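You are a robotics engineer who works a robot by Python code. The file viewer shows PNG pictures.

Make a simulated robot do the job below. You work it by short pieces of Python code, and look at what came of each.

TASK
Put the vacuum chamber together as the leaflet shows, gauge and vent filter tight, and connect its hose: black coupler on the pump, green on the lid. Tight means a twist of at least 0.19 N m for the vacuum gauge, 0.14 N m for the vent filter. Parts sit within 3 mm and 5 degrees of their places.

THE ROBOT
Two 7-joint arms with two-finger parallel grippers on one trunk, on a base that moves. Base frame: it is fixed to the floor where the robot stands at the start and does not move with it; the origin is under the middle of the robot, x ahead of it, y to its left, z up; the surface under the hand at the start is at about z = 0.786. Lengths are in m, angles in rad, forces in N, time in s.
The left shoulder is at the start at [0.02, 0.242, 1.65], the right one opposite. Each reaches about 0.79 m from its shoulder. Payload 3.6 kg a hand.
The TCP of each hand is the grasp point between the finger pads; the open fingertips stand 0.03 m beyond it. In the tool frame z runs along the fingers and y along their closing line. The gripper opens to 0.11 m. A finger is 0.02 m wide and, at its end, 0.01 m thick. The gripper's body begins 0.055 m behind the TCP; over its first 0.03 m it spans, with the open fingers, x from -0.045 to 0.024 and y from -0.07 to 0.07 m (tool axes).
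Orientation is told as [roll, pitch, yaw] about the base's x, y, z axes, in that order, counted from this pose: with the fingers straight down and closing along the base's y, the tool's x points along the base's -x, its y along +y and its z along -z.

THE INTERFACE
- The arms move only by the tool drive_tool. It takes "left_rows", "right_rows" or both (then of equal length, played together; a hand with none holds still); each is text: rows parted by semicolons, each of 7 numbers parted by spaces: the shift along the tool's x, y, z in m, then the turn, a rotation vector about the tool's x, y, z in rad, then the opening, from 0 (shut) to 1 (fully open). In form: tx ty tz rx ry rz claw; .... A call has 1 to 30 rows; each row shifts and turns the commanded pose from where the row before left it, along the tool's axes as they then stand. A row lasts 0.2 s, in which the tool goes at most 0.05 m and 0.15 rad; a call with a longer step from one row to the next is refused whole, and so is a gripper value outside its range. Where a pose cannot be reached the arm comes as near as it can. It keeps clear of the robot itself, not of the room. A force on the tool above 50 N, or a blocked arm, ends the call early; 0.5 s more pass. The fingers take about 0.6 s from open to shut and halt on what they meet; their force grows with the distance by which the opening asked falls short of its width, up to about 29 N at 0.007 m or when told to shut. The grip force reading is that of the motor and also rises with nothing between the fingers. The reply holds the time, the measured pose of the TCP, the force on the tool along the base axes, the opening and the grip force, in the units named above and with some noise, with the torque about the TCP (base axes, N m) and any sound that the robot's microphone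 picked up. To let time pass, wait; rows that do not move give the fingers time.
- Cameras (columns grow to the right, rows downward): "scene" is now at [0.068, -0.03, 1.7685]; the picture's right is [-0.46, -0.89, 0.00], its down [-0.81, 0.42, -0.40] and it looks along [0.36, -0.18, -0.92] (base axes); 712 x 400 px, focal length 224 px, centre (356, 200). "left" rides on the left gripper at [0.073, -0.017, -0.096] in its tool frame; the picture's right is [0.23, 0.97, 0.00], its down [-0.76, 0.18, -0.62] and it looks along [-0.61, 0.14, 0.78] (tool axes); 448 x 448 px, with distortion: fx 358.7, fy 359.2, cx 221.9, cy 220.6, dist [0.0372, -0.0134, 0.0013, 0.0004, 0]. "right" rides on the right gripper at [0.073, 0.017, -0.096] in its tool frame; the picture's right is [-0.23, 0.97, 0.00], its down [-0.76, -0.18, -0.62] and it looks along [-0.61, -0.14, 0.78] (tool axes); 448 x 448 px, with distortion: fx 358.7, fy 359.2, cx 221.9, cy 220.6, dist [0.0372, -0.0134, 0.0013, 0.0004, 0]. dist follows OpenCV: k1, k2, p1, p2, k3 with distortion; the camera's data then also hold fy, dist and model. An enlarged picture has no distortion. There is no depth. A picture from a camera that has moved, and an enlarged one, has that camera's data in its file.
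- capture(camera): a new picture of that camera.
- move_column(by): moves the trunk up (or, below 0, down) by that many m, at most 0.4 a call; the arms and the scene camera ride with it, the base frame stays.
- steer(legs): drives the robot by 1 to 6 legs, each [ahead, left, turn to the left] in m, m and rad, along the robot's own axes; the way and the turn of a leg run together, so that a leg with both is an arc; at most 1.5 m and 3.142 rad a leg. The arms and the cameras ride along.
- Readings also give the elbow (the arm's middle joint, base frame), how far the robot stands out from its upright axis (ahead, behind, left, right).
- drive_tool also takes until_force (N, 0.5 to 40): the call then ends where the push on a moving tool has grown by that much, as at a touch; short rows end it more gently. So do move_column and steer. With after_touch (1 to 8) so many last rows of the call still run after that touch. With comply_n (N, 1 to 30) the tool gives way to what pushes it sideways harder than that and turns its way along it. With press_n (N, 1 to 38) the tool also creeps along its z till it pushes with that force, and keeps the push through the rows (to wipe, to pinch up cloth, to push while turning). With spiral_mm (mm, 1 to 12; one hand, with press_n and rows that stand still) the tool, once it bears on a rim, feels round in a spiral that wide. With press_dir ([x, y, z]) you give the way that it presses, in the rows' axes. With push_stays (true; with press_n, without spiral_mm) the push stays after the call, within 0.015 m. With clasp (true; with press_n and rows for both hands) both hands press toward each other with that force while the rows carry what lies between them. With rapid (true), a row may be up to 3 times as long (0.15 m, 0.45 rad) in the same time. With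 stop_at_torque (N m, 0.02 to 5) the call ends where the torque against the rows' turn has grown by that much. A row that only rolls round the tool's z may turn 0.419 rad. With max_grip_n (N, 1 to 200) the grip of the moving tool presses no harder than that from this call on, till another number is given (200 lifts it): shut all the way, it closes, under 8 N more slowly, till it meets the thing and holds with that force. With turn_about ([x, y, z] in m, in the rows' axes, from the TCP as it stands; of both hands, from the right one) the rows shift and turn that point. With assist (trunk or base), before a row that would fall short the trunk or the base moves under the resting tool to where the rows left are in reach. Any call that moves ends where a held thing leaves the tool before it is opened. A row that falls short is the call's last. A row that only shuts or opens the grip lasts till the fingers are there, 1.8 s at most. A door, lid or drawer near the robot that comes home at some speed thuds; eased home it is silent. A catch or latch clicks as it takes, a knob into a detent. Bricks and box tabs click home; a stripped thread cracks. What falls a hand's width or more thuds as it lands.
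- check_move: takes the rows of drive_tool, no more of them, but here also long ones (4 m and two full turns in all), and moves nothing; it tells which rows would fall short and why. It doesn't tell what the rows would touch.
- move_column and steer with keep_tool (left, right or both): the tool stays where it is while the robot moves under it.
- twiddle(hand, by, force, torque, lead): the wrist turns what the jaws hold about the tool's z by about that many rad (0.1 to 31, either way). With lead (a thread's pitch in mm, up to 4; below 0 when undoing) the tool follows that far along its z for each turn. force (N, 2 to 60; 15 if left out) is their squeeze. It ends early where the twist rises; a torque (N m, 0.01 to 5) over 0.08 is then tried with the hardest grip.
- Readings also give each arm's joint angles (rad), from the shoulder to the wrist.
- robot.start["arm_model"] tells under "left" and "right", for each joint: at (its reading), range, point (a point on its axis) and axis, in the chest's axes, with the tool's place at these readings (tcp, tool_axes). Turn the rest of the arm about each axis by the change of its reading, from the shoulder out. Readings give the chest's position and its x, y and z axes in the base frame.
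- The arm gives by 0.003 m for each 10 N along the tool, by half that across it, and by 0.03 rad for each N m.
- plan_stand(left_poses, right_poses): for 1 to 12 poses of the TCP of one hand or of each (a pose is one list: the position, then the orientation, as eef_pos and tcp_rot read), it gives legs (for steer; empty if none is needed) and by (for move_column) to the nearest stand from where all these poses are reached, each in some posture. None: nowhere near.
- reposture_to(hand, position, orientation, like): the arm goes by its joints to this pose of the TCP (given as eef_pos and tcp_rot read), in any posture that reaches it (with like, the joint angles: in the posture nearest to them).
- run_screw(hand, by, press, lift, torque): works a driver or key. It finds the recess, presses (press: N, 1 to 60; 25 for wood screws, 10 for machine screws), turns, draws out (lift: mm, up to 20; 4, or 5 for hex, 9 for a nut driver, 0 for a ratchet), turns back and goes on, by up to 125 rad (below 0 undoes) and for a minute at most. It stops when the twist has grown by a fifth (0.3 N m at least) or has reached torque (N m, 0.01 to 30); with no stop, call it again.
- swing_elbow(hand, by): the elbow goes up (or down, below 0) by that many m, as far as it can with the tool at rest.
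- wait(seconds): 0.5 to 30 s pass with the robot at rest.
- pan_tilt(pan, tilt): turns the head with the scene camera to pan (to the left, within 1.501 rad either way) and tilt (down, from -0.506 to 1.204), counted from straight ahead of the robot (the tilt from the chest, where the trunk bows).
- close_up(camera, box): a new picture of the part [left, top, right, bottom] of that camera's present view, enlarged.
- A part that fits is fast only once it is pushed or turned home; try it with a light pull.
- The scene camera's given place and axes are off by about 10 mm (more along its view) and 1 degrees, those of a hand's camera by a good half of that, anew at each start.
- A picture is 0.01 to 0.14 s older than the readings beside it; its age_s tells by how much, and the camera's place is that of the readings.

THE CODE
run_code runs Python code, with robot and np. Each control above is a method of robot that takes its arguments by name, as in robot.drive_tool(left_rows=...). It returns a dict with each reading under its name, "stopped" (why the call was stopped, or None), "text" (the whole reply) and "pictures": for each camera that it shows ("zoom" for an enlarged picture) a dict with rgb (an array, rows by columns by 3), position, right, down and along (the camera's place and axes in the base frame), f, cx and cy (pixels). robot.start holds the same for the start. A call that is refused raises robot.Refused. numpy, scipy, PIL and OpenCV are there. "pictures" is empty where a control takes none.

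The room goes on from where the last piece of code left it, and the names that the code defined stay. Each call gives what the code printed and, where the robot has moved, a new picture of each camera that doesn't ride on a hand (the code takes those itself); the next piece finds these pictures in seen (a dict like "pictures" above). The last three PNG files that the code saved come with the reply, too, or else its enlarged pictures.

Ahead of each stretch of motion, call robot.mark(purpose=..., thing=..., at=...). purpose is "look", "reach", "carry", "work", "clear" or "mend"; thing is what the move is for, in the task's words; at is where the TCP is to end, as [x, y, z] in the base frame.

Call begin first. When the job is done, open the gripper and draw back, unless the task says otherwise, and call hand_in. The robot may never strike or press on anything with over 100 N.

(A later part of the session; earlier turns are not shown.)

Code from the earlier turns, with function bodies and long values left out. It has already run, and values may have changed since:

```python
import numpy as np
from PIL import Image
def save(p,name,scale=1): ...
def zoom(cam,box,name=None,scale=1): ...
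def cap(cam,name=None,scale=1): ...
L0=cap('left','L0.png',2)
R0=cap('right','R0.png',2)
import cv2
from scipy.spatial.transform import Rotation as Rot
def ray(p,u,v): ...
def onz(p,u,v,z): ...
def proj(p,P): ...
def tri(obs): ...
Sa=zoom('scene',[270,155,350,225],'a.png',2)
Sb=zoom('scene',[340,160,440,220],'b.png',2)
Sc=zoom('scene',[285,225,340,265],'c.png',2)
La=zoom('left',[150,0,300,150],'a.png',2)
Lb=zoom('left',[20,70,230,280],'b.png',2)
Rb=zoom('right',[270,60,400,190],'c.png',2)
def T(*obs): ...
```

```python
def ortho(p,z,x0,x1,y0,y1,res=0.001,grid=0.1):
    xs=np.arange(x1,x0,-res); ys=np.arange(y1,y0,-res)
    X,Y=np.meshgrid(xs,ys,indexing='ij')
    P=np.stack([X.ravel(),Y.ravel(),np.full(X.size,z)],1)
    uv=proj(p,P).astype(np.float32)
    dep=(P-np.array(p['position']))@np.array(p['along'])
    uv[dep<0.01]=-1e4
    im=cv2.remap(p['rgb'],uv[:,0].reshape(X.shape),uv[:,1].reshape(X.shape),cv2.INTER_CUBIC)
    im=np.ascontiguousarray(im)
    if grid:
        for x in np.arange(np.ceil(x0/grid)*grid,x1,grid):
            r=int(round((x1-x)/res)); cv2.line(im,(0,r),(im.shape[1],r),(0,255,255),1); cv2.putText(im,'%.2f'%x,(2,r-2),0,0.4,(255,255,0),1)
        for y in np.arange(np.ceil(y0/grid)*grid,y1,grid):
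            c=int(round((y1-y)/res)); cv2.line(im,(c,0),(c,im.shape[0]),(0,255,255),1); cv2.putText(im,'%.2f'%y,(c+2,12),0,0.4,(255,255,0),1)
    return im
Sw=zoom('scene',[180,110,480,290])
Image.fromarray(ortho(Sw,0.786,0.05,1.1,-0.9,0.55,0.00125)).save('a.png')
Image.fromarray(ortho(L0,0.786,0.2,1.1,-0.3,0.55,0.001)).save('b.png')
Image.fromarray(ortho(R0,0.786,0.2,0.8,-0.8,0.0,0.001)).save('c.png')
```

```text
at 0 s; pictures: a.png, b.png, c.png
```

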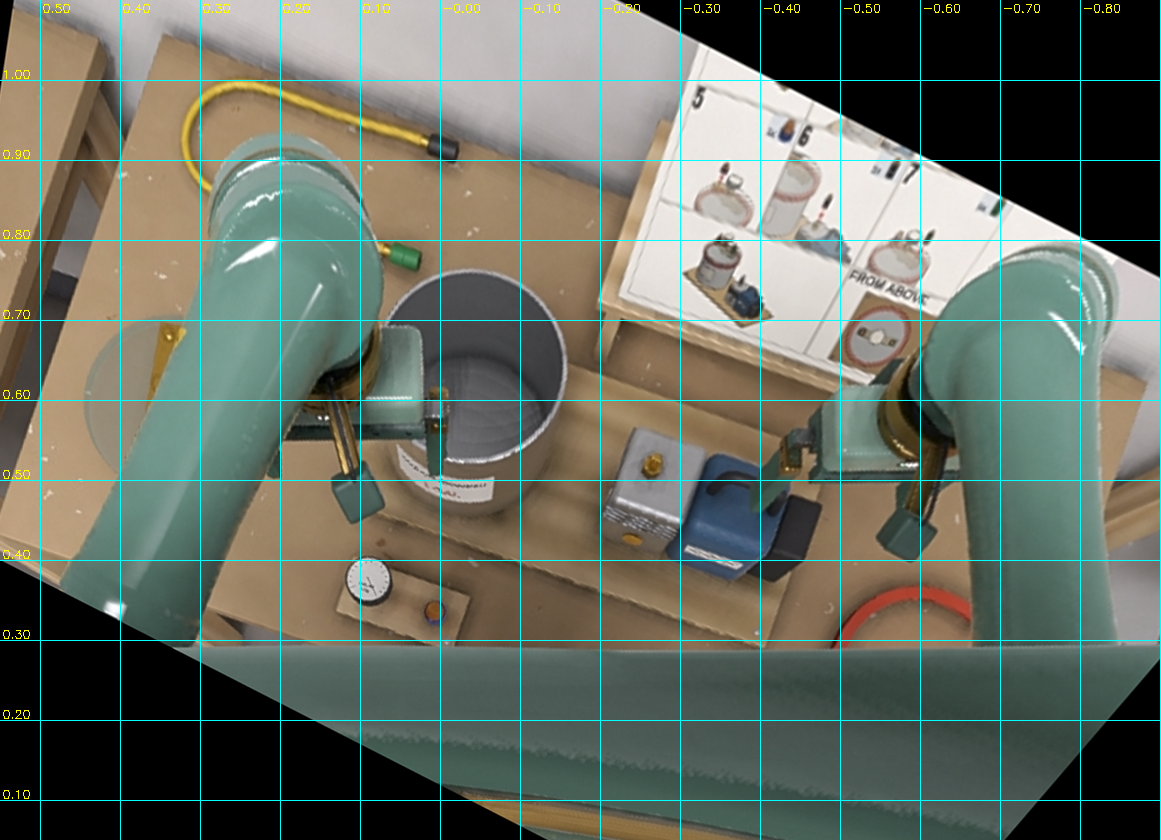

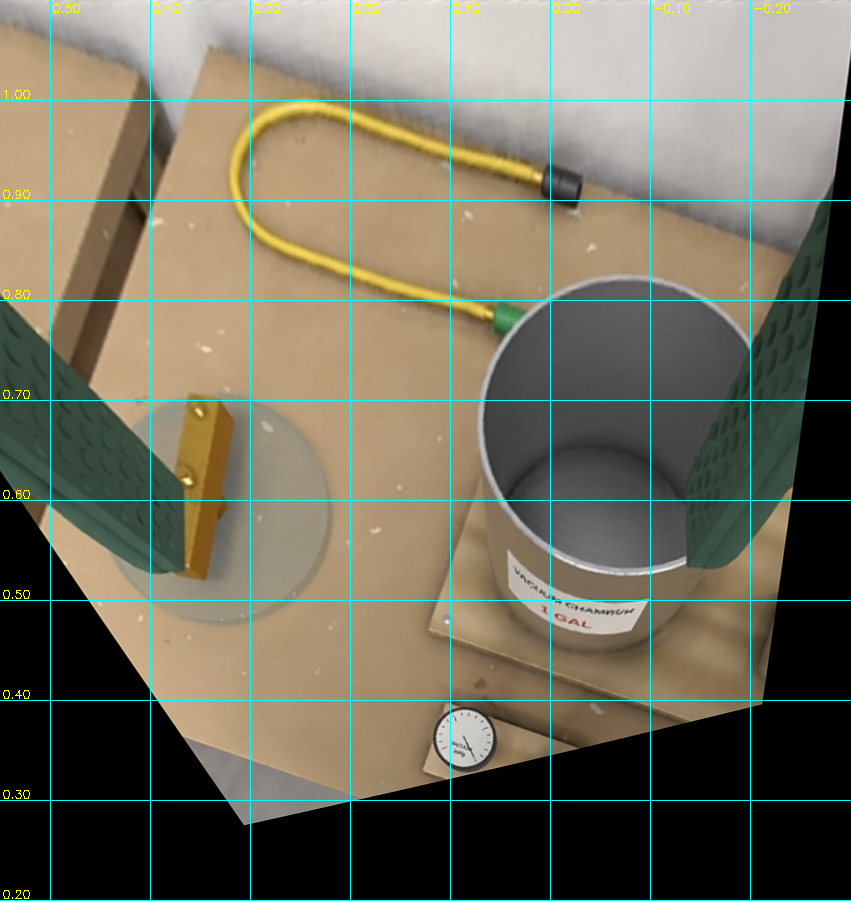

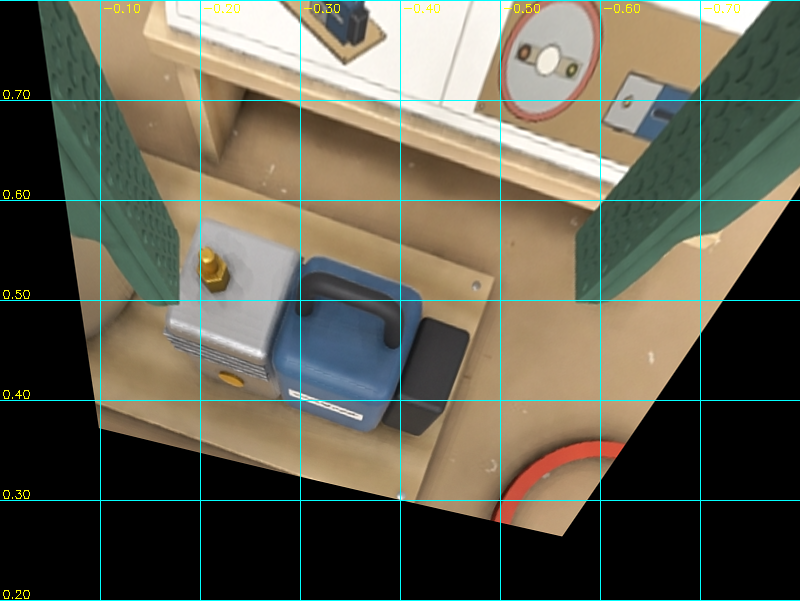

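```python
def ps(**k):
    try:
        r=robot.plan_stand(**k); print(r['text'])
    except Exception as e: print('ERR',e)
print('gasket'); ps(right_poses=[[0.26,-0.51,0.82,0,0,0],[0.52,-0.14,0.98,0,0,-0.33]])
print('lid'); ps(left_poses=[[0.59,0.33,0.84,0,0,0],[0.55,-0.045,1.0,0,0,0]])
print('lid2'); ps(left_poses=[[0.59,0.33,0.84,0,0,0],[0.55,-0.045,1.0,0,0,1.4]])
print('gauge'); ps(left_poses=[[0.35,0.08,0.86,0,0,0],[0.55,-0.045,1.08,0,0,0]])
print('black'); ps(left_poses=[[0.91,0.0,0.82,0,0,0]])
print('black R'); ps(right_poses=[[0.91,0.0,0.82,0,0,0]])
print('green'); ps(left_poses=[[0.78,0.05,0.82,0,0,0]])
print([m for m in dir(robot) if not m.startswith('_')])
```

```text
gasket
legs: []
by: -0.4
lid
legs: [[0.075, 0.0, 0.0]]
by: -0.5
lid2
legs: [[0.075, 0.0, 0.0]]
by: -0.5
gauge
legs: [[0.075, -0.075, 0.0]]
by: -0.4
black
legs: [[0.15, 0.075, 0.0], [0.0, 0.0, -1.047]]
by: -0.5
black R
legs: [[0.15, 0.075, 0.0], [0.0, 0.0, 1.047]]
by: -0.5
green
legs: [[0.075, 0.0, 0.0], [0.0, 0.0, -1.047]]
by: -0.5
['Refused', 'start']
at 0 s; pictures: scene
```

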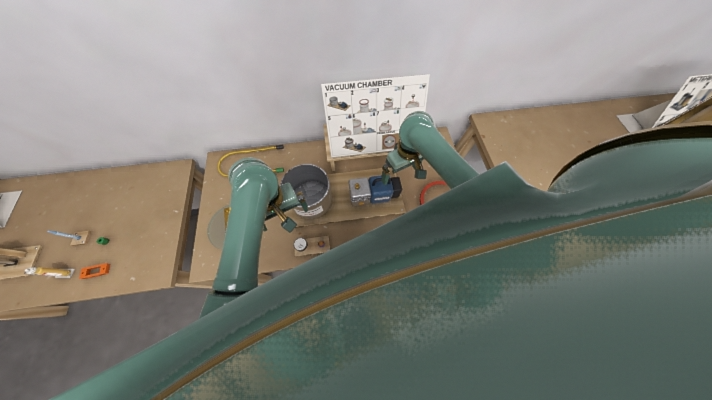

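```python
from scipy.optimize import least_squares
AM=robot.start['arm_model']
R0m=np.diag([-1.,1.,-1.])
def rpy2R(r): return Rot.from_euler('xyz',r).as_matrix()@R0m
def R2rpy(R): return Rot.from_matrix(R@R0m.T).as_euler('xyz')
def rv(v): return Rot.from_rotvec(np.array(v,float)).as_matrix()
def Rz(a): return rv([0,0,a])
def Ryaw(a): return Rz(a)@R0m
def fk(h,q,allp=False):
    m=AM[h]; R=np.eye(3); t=np.zeros(3); pts=[]; axs=[]
    for i in range(7):
        a=np.array(m['axis'][i]); a=a/np.linalg.norm(a); p=np.array(m['point'][i])
        pts.append(R@p+t); axs.append(R@a)
        Ri=rv(a*(q[i]-m['at'][i])); ti=p-Ri@p
        t=R@ti+t; R=R@Ri
    P=R@np.array(m['tcp'])+t; Rt=R@np.array(m['tool_axes']).T
    return (P,Rt,np.array(pts),np.array(axs)) if allp else (P,Rt)
def chest(st): return np.array(st['chest position']),np.array(st['chest axes']).T
def ik(h,P,R,ch,q0,iters=60,margin=0.05):
    cp,cR=ch; Pc=cR.T@(np.array(P)-cp); Rc=cR.T@R
    lo,hi=np.array(AM[h]['range']).T; q=np.clip(np.array(q0,float),lo+margin,hi-margin)
    for k in range(iters):
        p,r,pts,axs=fk(h,q,True)
        e=np.r_[Pc-p,0.3*Rot.from_matrix(Rc@r.T).as_rotvec()]
        if np.linalg.norm(e)<2e-4: break
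        J=np.r_[np.cross(axs,p-pts).T,0.3*axs.T]
        free=np.ones(7,bool)
        for _ in range(3):
            Jf=J*free
            dq=Jf.T@np.linalg.solve(Jf@Jf.T+4e-4*np.eye(6),e)
            bad=((q+dq<lo+margin)|(q+dq>hi-margin))&free
            if not bad.any(): break
            free&=~bad
        n=np.abs(dq).max(); dq*=min(1,0.4/max(n,1e-9))
        q=np.clip(q+dq,lo+margin,hi-margin)
    return q,float(np.linalg.norm(e))
ST=dict(robot.start)
for h in('left','right'):
    p,r,pts,axs=fk(h,ST[h+'_joint angles'],True); cp,cR=chest(ST)
    print(cR@p+cp,ST[h+'_eef_pos']); 
    q=np.array(ST[h+'_joint angles']); 
    for q4 in (0.05,0.2,0.4,0.6):
        q[3]=q4; _,_,pts,_=fk(h,q,True); print(q4,np.linalg.norm(pts[5]-pts[1]),end='; ')
    print()
# pot rim fit
def rimfit(views,x0):
    def res(x):
        out=[]
        for p,pts in views:
            for u,v in pts:
                P=onz(p,u/2,v/2,x[2]); out.append(np.hypot(P[0]-x[0],P[1]-x[1])-x[3])
        return out
    s=least_squares(res,x0); return s.x,np.std(s.fun)
print(rimfit([(Lb,[(290,226),(500,272),(660,388),(747,590),(680,760),(430,840),(200,780),(72,680)]),(Sa,[(670,102),(850,160),(932,330),(880,480),(700,592),(374,340),(470,175)])],[.54,-.04,.95,.1]))
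g=np.array([onz(R0,u/2,v/2,0.80) for u,v in [(134,0),(138,50),(120,120),(70,178),(0,196)]]+[onz(Sb,u/2,v/2,0.80) for u,v in [(1420,281),(1290,293),(1190,350),(1135,430),(1117,520),(1130,598)]])
print(g)
for gg in (g[:5],g[5:],g):
    s=least_squares(lambda x:np.hypot(gg[:,0]-x[0],gg[:,1]-x[1])-x[2],[.26,-.6,.1]); print(s.x)
```

```text
[0.3443 0.0474 1.193 ] [0.3454, 0.0469, 1.192]
0.05 0.6012328047537164; 0.2 0.6027842548179233; 0.4 0.5995904947228168; 0.6 0.5904154606195636; 
[ 0.3336 -0.3362  1.1406] [0.3358, -0.3365, 1.1407]
0.05 0.601349487374166; 0.2 0.6029085093953364; 0.4 0.5997237522802608; 0.6 0.5905563899032468; 
(array([ 0.5425, -0.0383,  0.9539,  0.1002]), np.float64(0.0010015770739510304))
[[ 0.2794 -0.487   0.8   ]
 [ 0.3007 -0.4962  0.8   ]
 [ 0.3305 -0.5234  0.8   ]
 [ 0.3535 -0.5686  0.8   ]
 [ 0.3539 -0.6153  0.8   ]
 [ 0.3425 -0.6509  0.8   ]
 [ 0.3601 -0.6054  0.8   ]
 [ 0.3573 -0.5593  0.8   ]
 [ 0.3394 -0.5233  0.8   ]
 [ 0.3126 -0.4977  0.8   ]
 [ 0.2854 -0.4851  0.8   ]]
[ 0.2422 -0.5943  0.1138]
[ 0.2519 -0.5892  0.1095]
[ 0.2483 -0.5914  0.1107]
at 0 s; pictures: none, as the robot has not moved
```

```python
from scipy.spatial.transform import Slerp
PICS=[]   # (camera, picture, state)
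def upd(r):
    global ST
    for k,v in r.items():
        if k not in('pictures',): ST[k]=v
    return r
def pose(h): return np.array(ST[h+'_eef_pos'],float),rpy2R(ST[h+'_tcp_rot'])
CL={'left':1.0,'right':1.0}
def brief(r,hs=('left','right')):
    print('t',r.get('t'),'stopped:',r.get('stopped'))
    for h in hs:
        print(' ',h,'p',r[h+'_eef_pos'],'rot',r[h+'_tcp_rot'],'F',r[h+'_contact_force'],'M',r[h+'_ft_torque'],'gap',r[h+'_finger_gap'],'gf',r[h+'_gripper_force'],'q',r[h+'_joint angles'])
    known=('t:','left_','right_','trunk','robot x','stands','chest','head')
    for l in r['text'].split('\n'):
        if not l.startswith(known): print('  >>',l)
def dense(P0,R0,c0,wps,blend=0.05):
    # wps: list of (P,R,claw); returns finely sampled, corner-rounded path
    Ps=[np.array(P0,float)];Rs=[R0];cs=[c0]
    for w in wps:
        Ps.append(np.array(w[0],float) if w[0] is not None else Ps[-1]); Rs.append(w[1] if w[1] is not None else Rs[-1]); cs.append(w[2] if len(w)>2 and w[2] is not None else cs[-1])
    oP=[];oQ=[];oc=[]
    for i in range(len(Ps)-1):
        dv=Rot.from_matrix(Rs[i+1]@Rs[i].T).as_rotvec()
        L=max(np.linalg.norm(Ps[i+1]-Ps[i]),np.linalg.norm(dv)/3,0.002); n=int(np.ceil(L/0.001))
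        for s in np.arange(n)/n:
            oP.append(Ps[i]+(Ps[i+1]-Ps[i])*s); oQ.append(Rot.from_matrix(rv(dv*s)@Rs[i]).as_quat()); oc.append(cs[i]+(cs[i+1]-cs[i])*s)
    oP.append(Ps[-1]);oQ.append(Rot.from_matrix(Rs[-1]).as_quat());oc.append(cs[-1])
    oQ=np.array(oQ)
    for i in range(1,len(oQ)):
        if oQ[i]@oQ[i-1]<0: oQ[i]*=-1
    A=np.c_[np.array(oP),oQ,oc]; n=len(A); k=int(blend/0.001)
    if len(wps)>1 and k>0:
        C=np.vstack([np.zeros(8),np.cumsum(A,0)]); B=A.copy()
        for i in range(n):
            w=min(k,i,n-1-i); B[i]=(C[i+w+1]-C[i-w])/(2*w+1)
        A=B
    return A
def sample(A,N):
    # ease in and out
    t=np.arange(N+1)/N; a=min(0.3,2.5/N) if N>2 else 1e-6
    v=np.minimum(1,np.minimum((t[:-1]+.5/N)/a,(1-t[:-1]-.5/N)/a)); s=np.r_[0,np.cumsum(v)]; s/=s[-1]
    idx=s*(len(A)-1); B=np.stack([np.interp(idx,np.arange(len(A)),A[:,j]) for j in range(8)],1)
    return [(b[:3],Rot.from_quat(b[3:7]).as_matrix(),b[7]) for b in B]
def torows(S):
    rows=[]
    for (p0,r0,_),(p1,r1,c) in zip(S[:-1],S[1:]):
        rows.append(np.r_[r0.T@(p1-p0),Rot.from_matrix(r0.T@r1).as_rotvec(),np.clip(c,0,1)])
    return np.array(rows)
def txt(rows): return '; '.join(' '.join('%.5f'%x for x in r) for r in rows)
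def plan(left=None,right=None,step=0.045,rstep=0.14,blend=0.05,start=None):
    As={}
    for h,w in(('left',left),('right',right)):
        if w is not None:
            P,R=pose(h) if start is None or h not in start else start[h]
            As[h]=dense(P,R,CL[h],w,blend)
    for N in range(1,120):
        Ss={h:sample(A,N) for h,A in As.items()}; rs={h:torows(S) for h,S in Ss.items()}
        if all(np.linalg.norm(r[:,:3],axis=1).max()<=step and np.linalg.norm(r[:,3:6],axis=1).max()<=rstep for r in rs.values()): break
    return rs,Ss
def check(**k):
    rs,Ss=plan(**k)
    n=len(next(iter(rs.values())))
    r=robot.check_move(**{h+'_rows':txt(v) for h,v in rs.items()}); print(n,'rows:',r['text'])
def go(left=None,right=None,step=0.045,rstep=0.14,blend=0.05,hold=0,start=None,show=True,**kw):
    rs,Ss=plan(left,right,step,rstep,blend,start)
    for h in rs:
        if hold: rs[h]=np.vstack([rs[h]]+[np.r_[np.zeros(6),rs[h][-1,6]]]*hold)
    n=len(next(iter(rs.values())))
    for i in range(0,n,30):
        r=upd(robot.drive_tool(**{h+'_rows':txt(v[i:i+30]) for h,v in rs.items()},**kw))
        for h in rs: CL[h]=float(rs[h][min(i+30,n)-1,6])
        if r['stopped']: break
    if show:
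        print(n,'rows'); brief(r,list(rs))
        for h in rs:
            P,R=pose(h); print('  err',h,P-Ss[h][-1][0],Rot.from_matrix(R@Ss[h][-1][1].T).as_rotvec())
    return r
def snap(cam,name=None,scale=2):
    r=robot.capture(camera=cam); p=r['pictures'][cam]
    p['tool']=pose(cam) if cam!='scene' else None; p['cam']=cam
    PICS.append(p)
    if name: save(p,name,scale)
    return p
for p,h in((L0,'left'),(R0,'right')): p['tool']=pose(h); p['cam']=h; PICS.append(p)
gc=np.array([0.248,-0.591]); psi=-0.6
gp=gc-0.1*np.array([-np.sin(psi),np.cos(psi)]); print(gp)
check(right=[([gp[0],gp[1],1.17],Ryaw(psi),0.45)],left=[([0.42,0.26,1.22],Ryaw(-0.1),1)])
for dz in(0,-0.2,-0.38):
    ch=(np.array([0,0,1.65+dz]),np.eye(3))
    print(dz,ik('left',[0.42,0.26,1.22+max(dz,-0.2)],Ryaw(-0.1),ch,ST['left_joint angles']),ik('right',[gp[0],gp[1],1.17+max(dz,-0.2)],Ryaw(psi),ch,ST['right_joint angles']))
print(ik('right',[gp[0],gp[1],0.82],Ryaw(psi),ch,ST['right_joint angles']))
print(ik('right',[0.51,-0.133,1.02],Ryaw(-0.33),ch,ST['right_joint angles']))
```

```text
[ 0.1915 -0.6735]
11 rows: every row is in reach
0 (array([ 0.3032,  0.2395, -0.207 ,  1.5638,  1.1248, -2.2824,  0.9347]), 0.00016601769245823666) (array([-0.2101,  0.7765,  0.5314,  1.0539,  1.2822, -1.6389,  0.3518]), 2.6422576898579115e-05)
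-0.2 (array([ 0.3032,  0.2395, -0.207 ,  1.5638,  1.1248, -2.2824,  0.9347]), 0.00016601769245823666) (array([-0.2101,  0.7765,  0.5314,  1.0539,  1.2822, -1.6389,  0.3518]), 2.6422576898579115e-05)
-0.38 (array([ 0.8447,  0.7669, -0.7894,  1.8628,  2.0822, -2.4532,  1.6673]), 2.9337851969407716e-05) (array([-0.3133,  0.8529,  0.8926,  1.5067,  1.7576, -2.4426,  0.9084]), 2.2510273948079173e-05)
(array([-0.2655,  0.788 ,  0.5955,  1.1685,  1.3428, -1.7544,  0.4396]), 1.722919108419807e-05)
(array([ 0.9367,  0.1784, -0.6481,  1.346 ,  1.8533, -2.7213,  2.1401]), 8.854917668029107e-05)
at 0 s; pictures: scene
```

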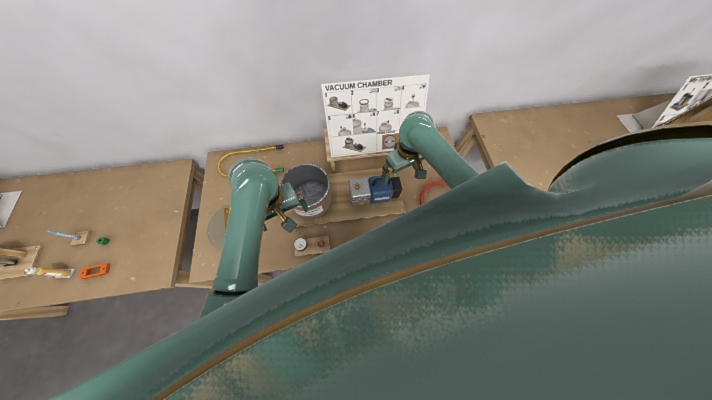

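```python
robot.mark(purpose='reach',thing='gasket',at=[0.19,-0.674,0.82])
r=go(right=[([gp[0],gp[1],1.17],Ryaw(psi),0.45)],left=[([0.42,0.26,1.24],Ryaw(-0.1),1)])
L1=snap('left','a.png'); R1=snap('right','b.png')
```

```text
11 rows
t 3.0 stopped: None
  left p [0.4205, 0.2604, 1.2408] rot [-0.004, -0.001, -0.096] F [0.9, 0.6, -0.7] M [0.02, 0.0, 0.02] gap 0.1101 gf 0.1 q [0.309, 0.222, -0.168, 1.621, 1.199, -2.414, 1.009]
  right p [0.19, -0.6726, 1.1696] rot [0.002, 0.002, -0.604] F [0.2, 0.1, -0.2] M [-0.01, 0.01, 0.0] gap 0.0493 gf 0.0 q [-0.213, 0.761, 0.559, 1.066, 1.272, -1.66, 0.354]
  >> left joints allow a turn about the tool's z of: [4.189, -1.745]
  >> right joints allow a turn about the tool's z of: [3.84, -3.316]
  err left [0.0005 0.0004 0.0008] [-0.0041 -0.0006  0.004 ]
  err right [-0.0015  0.0009 -0.0004] [ 0.0028  0.0005 -0.004 ]
at 3 s; pictures: scene, a.png, b.png
```

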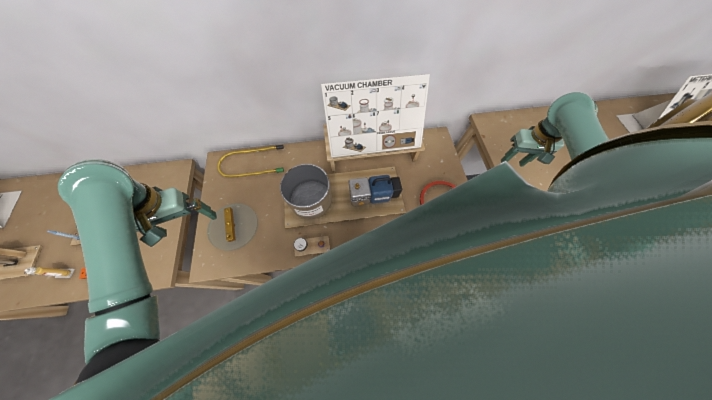

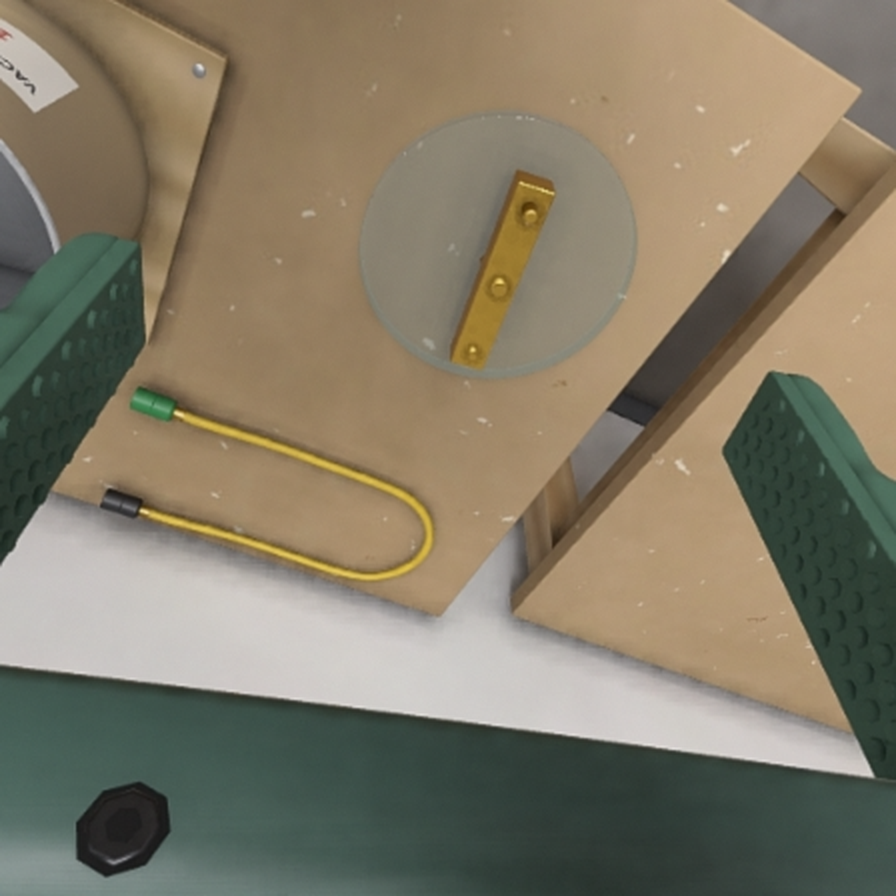

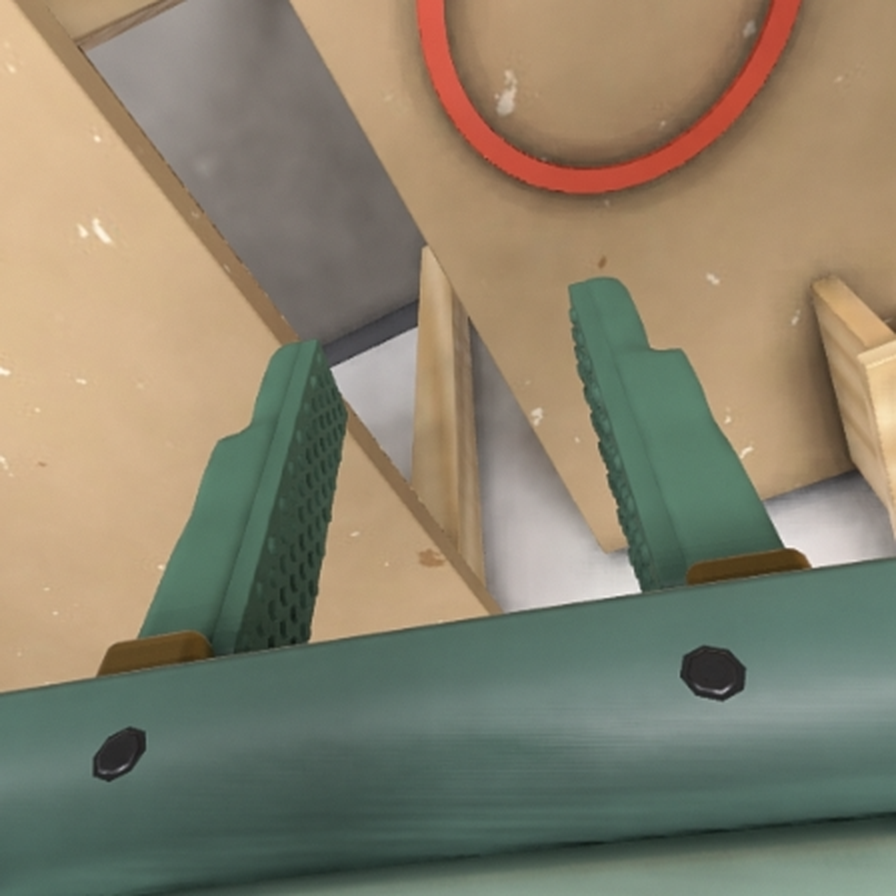

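```python
import time
def hires(cam,box=None,k=3,name=None,scale=1):
    W,H=(712,400) if cam=='scene' else (448,448)
    if box is None: box=[0,0,W,H]
    f0,cx0,cy0=(223.7,356,200) if cam=='scene' else (358.7,221.9,220.6)
    w,h=W/k,H/k; ow,oh=int((box[2]-box[0])*k),int((box[3]-box[1])*k)
    out=np.zeros((oh,ow,3),np.float32); wt=np.zeros((oh,ow),np.float32)
    F=f0*k; CX=(cx0-box[0])*k; CY=(cy0-box[1])*k
    nx=max(1,int(np.ceil((box[2]-box[0]-w)/(w*0.93)))+1); ny=max(1,int(np.ceil((box[3]-box[1]-h)/(h*0.93)))+1)
    for l in (np.linspace(box[0],box[2]-w,nx) if nx>1 else [min(max(0,(box[0]+box[2]-w)/2),W-w)]):
        for t in (np.linspace(box[1],box[3]-h,ny) if ny>1 else [min(max(0,(box[1]+box[3]-h)/2),H-h)]):
            p=zoom(cam,[float(l),float(t),float(l+w),float(t+h)])
            s=F/p['f']; M=np.array([[s,0,CX-s*p['cx']],[0,s,CY-s*p['cy']]])
            m=np.zeros((H,W),np.float32); m[2:-2,2:-2]=1; m=np.minimum(cv2.distanceTransform(m.astype(np.uint8),cv2.DIST_L2,3),10)+1e-3
            mm=cv2.warpAffine(m,M,(ow,oh),flags=cv2.INTER_NEAREST)
            out+=cv2.warpAffine(p['rgb'].astype(np.float32),M,(ow,oh),flags=cv2.INTER_CUBIC,borderMode=cv2.BORDER_REPLICATE)*mm[...,None]; wt+=mm
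    q={k_:p[k_] for k_ in('position','right','down','along')}
    q.update(rgb=np.clip(out/np.maximum(wt,1e-6)[...,None],0,255).astype(np.uint8),f=F,cx=CX,cy=CY,cam=cam,tool=pose(cam) if cam!='scene' else None,chest=chest(ST),head=list(ST['head pan, tilt']))
    if name: save(q,name,scale)
    return q
t0=time.time()
HL1=hires('left',k=3,name='a.png'); HR1=hires('right',k=3,name='b.png'); HS1=hires('scene',[190,125,470,290],k=5,name='c.png')
print(time.time()-t0)
```

```text
39.336267709732056
at 3 s; pictures: a.png, b.png, c.png
```

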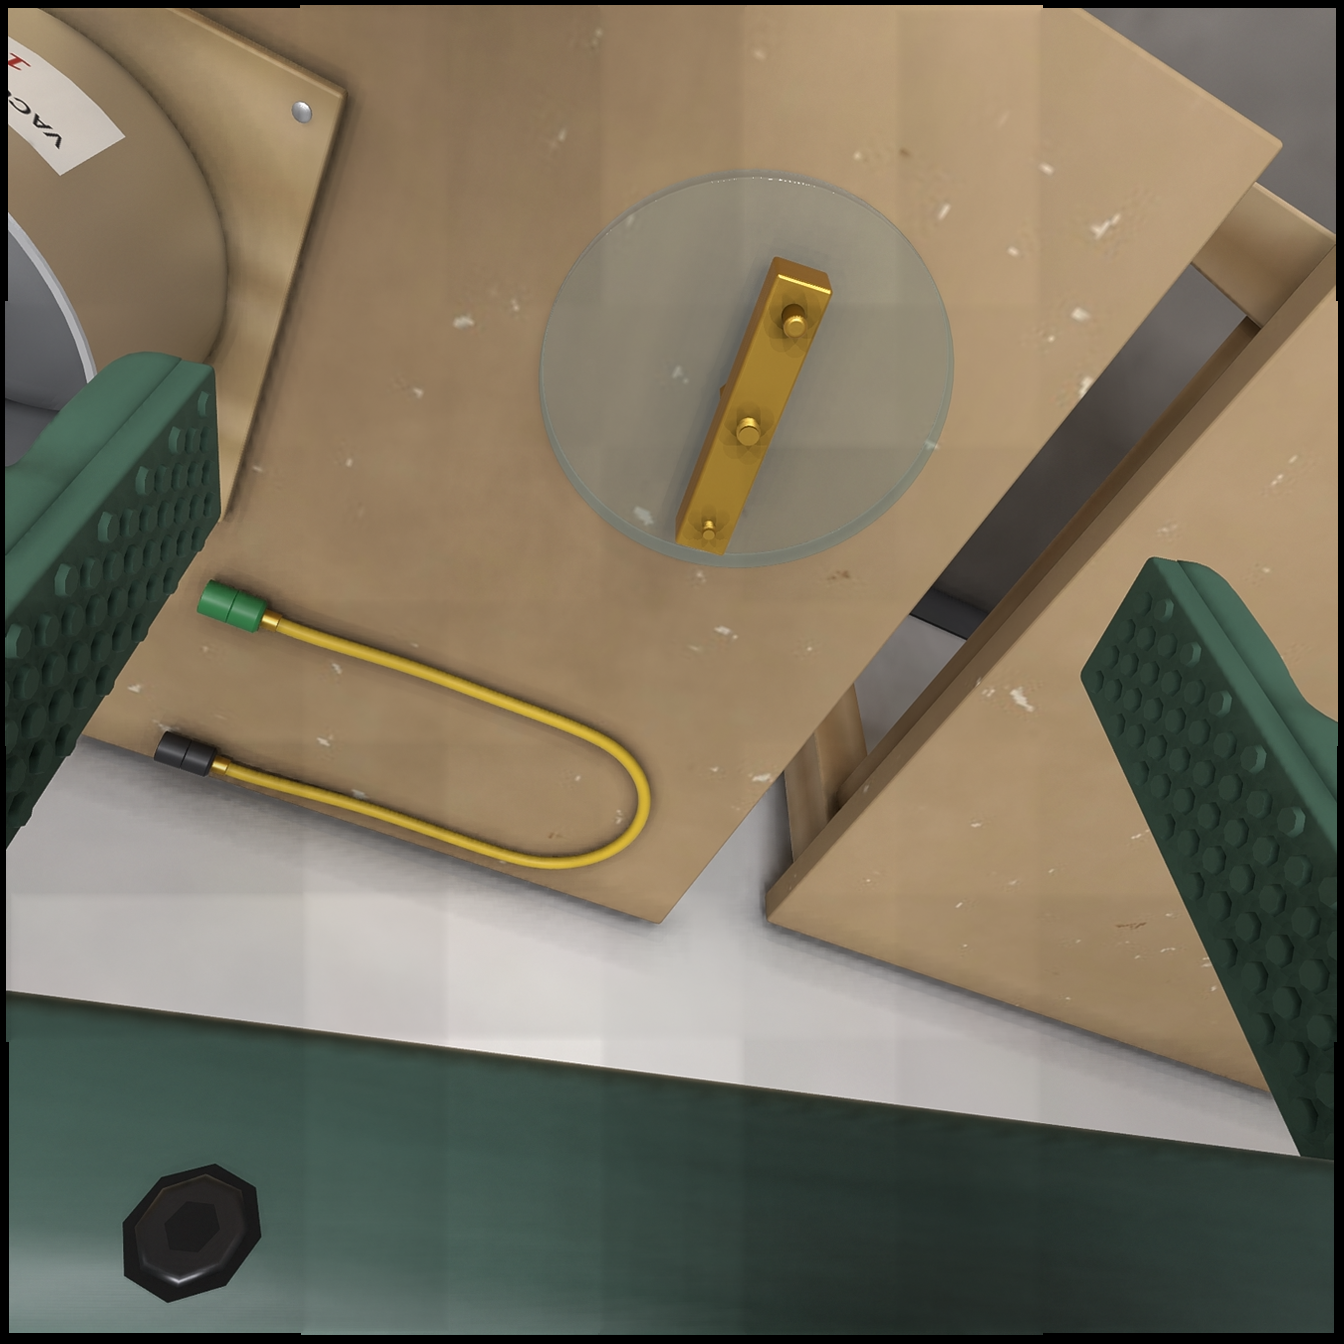

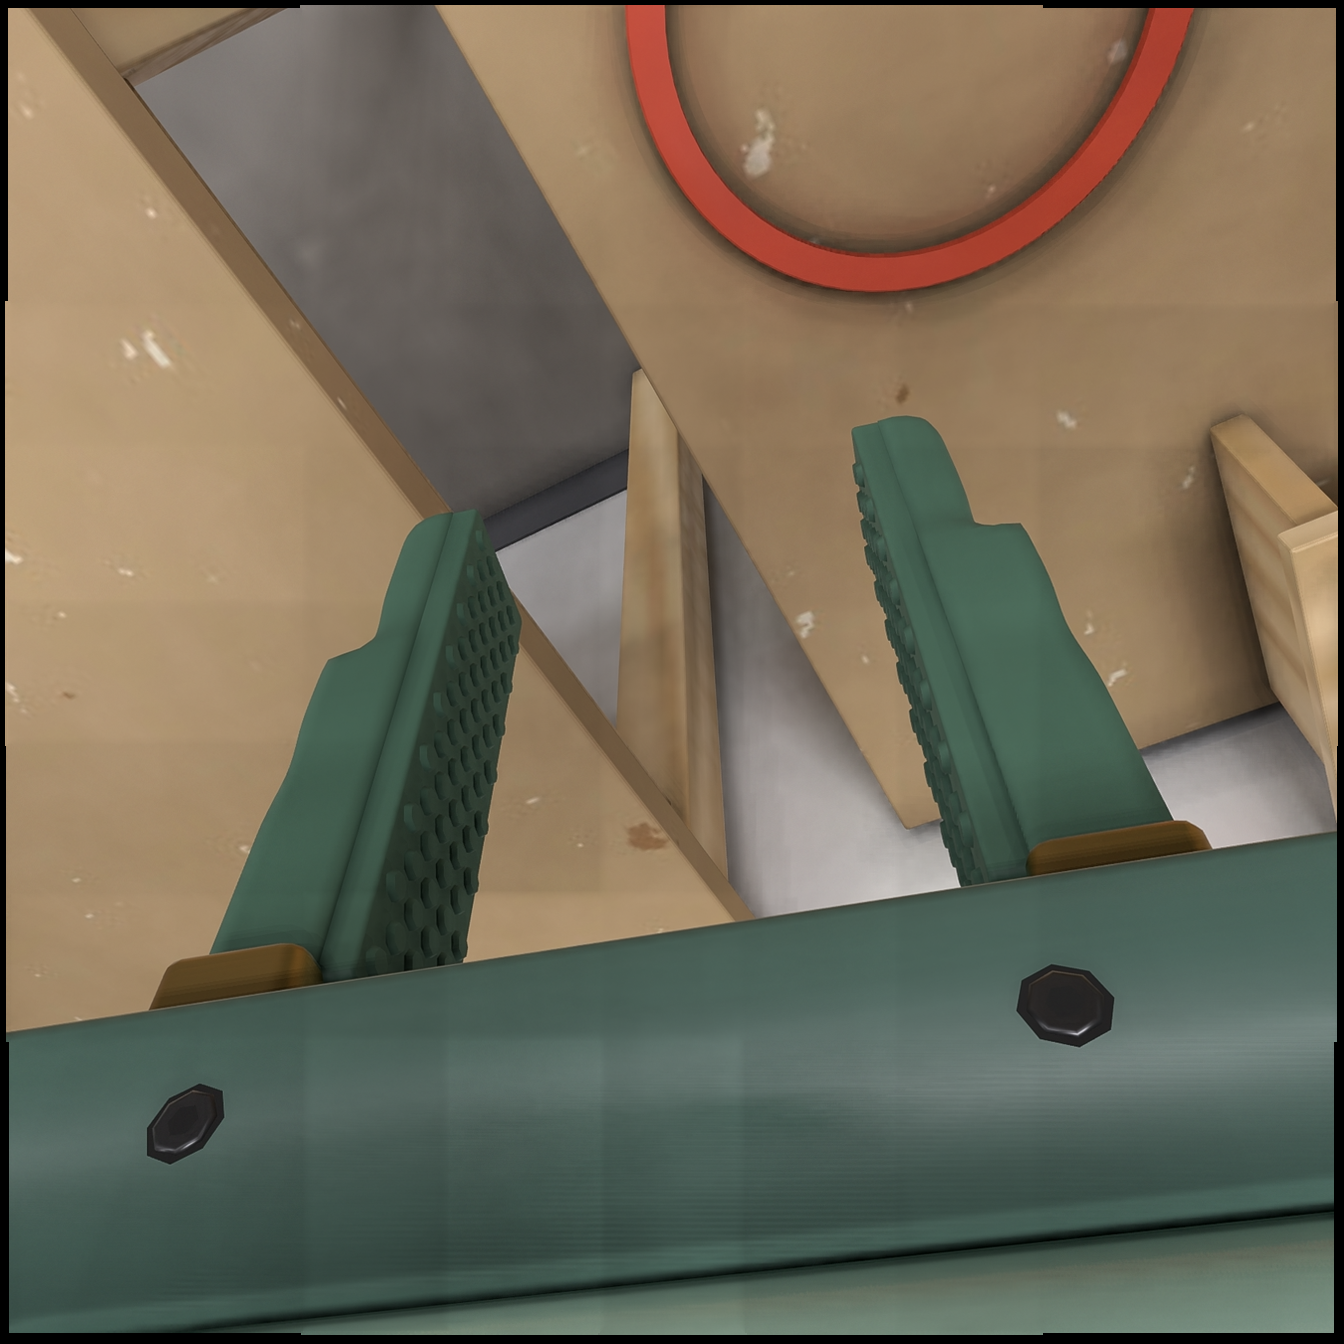

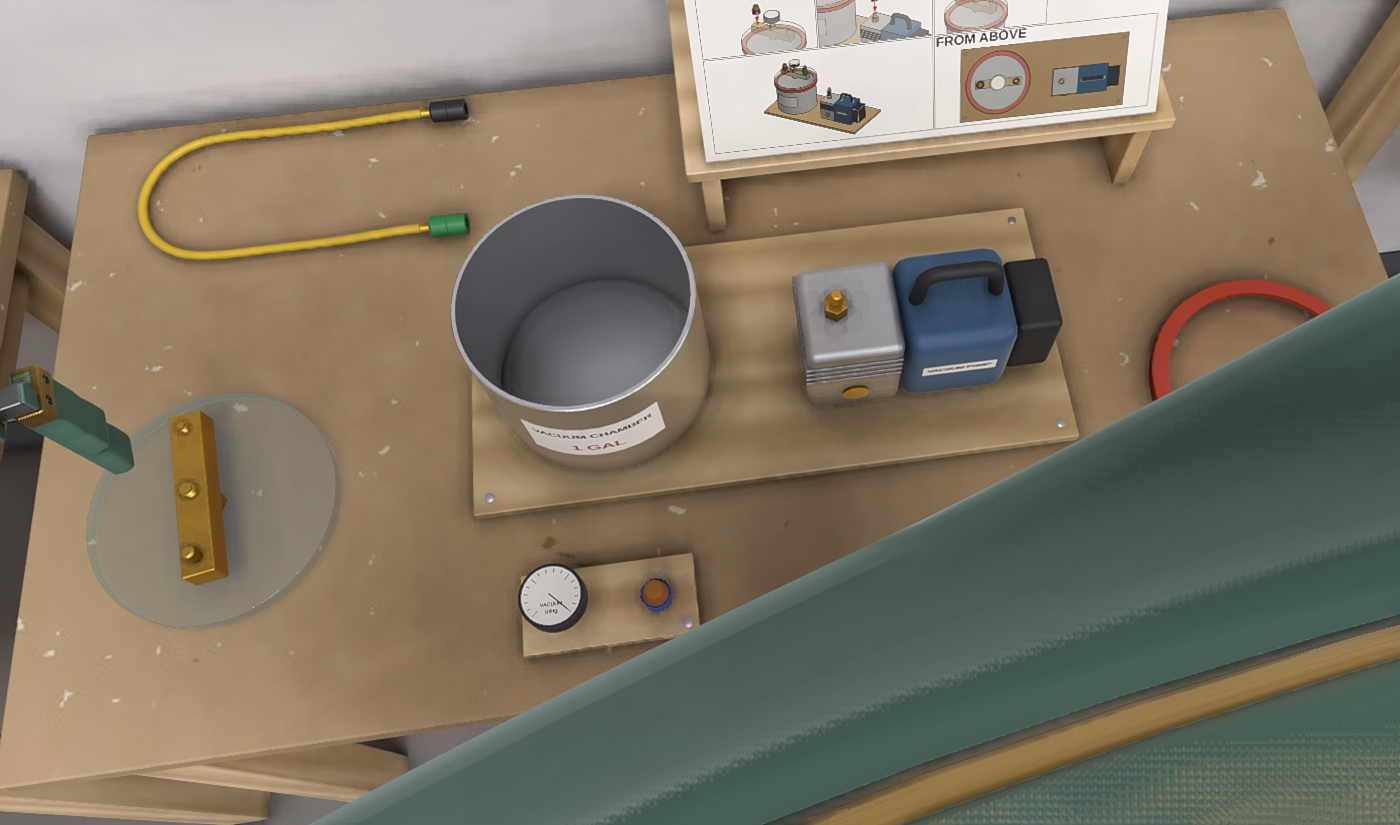

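```python
robot.mark(purpose='reach',thing='gasket',at=[0.19,-0.674,0.92])
r=upd(robot.move_column(by=-0.25)); print(r['text'])
```

```text
t: 6.5
left_eef_pos: [0.4196, 0.2593, 0.9916]
left_tcp_rot: [-0.002, -0.003, -0.096]
left_contact_force: [0.5, 0.0, 0.9]
left_ft_torque: [0.02, -0.01, -0.01]
left_finger_gap: 0.1101
left_gripper_force: 0.1
left_joint angles: [0.339, 0.356, -0.307, 1.665, 1.318, -2.346, 1.11]
left_elbow: [0.1461, 0.3428, 1.1261]
right_eef_pos: [0.1893, -0.6726, 0.9203]
right_tcp_rot: [0.001, 0.0, -0.604]
right_contact_force: [-0.4, -0.1, 0.4]
right_ft_torque: [0.02, -0.03, -0.01]
right_finger_gap: 0.0493
right_gripper_force: 0.2
right_joint angles: [-0.288, 0.836, 0.469, 1.091, 1.382, -1.567, 0.379]
right_elbow: [-0.0088, -0.4812, 1.2027]
trunk travel left (down, up): [-0.513, 0.25]
robot x, y, heading: [-0.0023, -0.0012, 0.001]
stands out: [0.475, 0.27, 0.411, 0.733]
chest position: [0.0087, -0.0008, 1.4]
chest axes: [[0.9997, 0.0, -0.0241], [0.0, 1.0, 0.0], [0.0241, 0.0, 0.9997]]
head pan, tilt: [-0.473, 1.157]
at 7 s; pictures: scene
```

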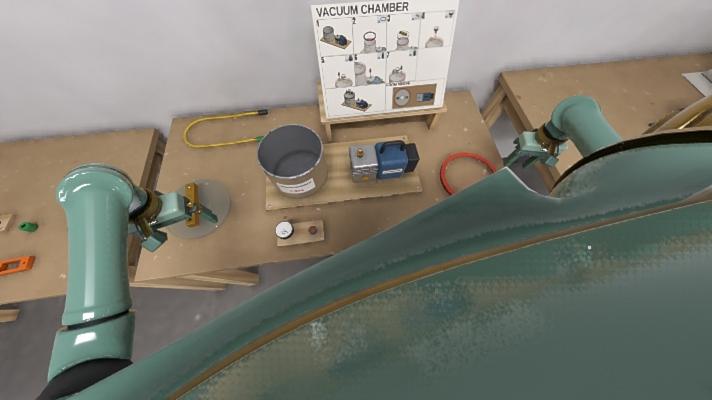

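```python
HL2=hires('left',[0,0,448,380],k=3,name='a.png'); HR2=hires('right',[0,0,448,350],k=3,name='b.png'); HS2=hires('scene',[130,85,530,285],k=4,name='c.png')
```

```text
at 7 s; pictures: a.png, b.png, c.png
```

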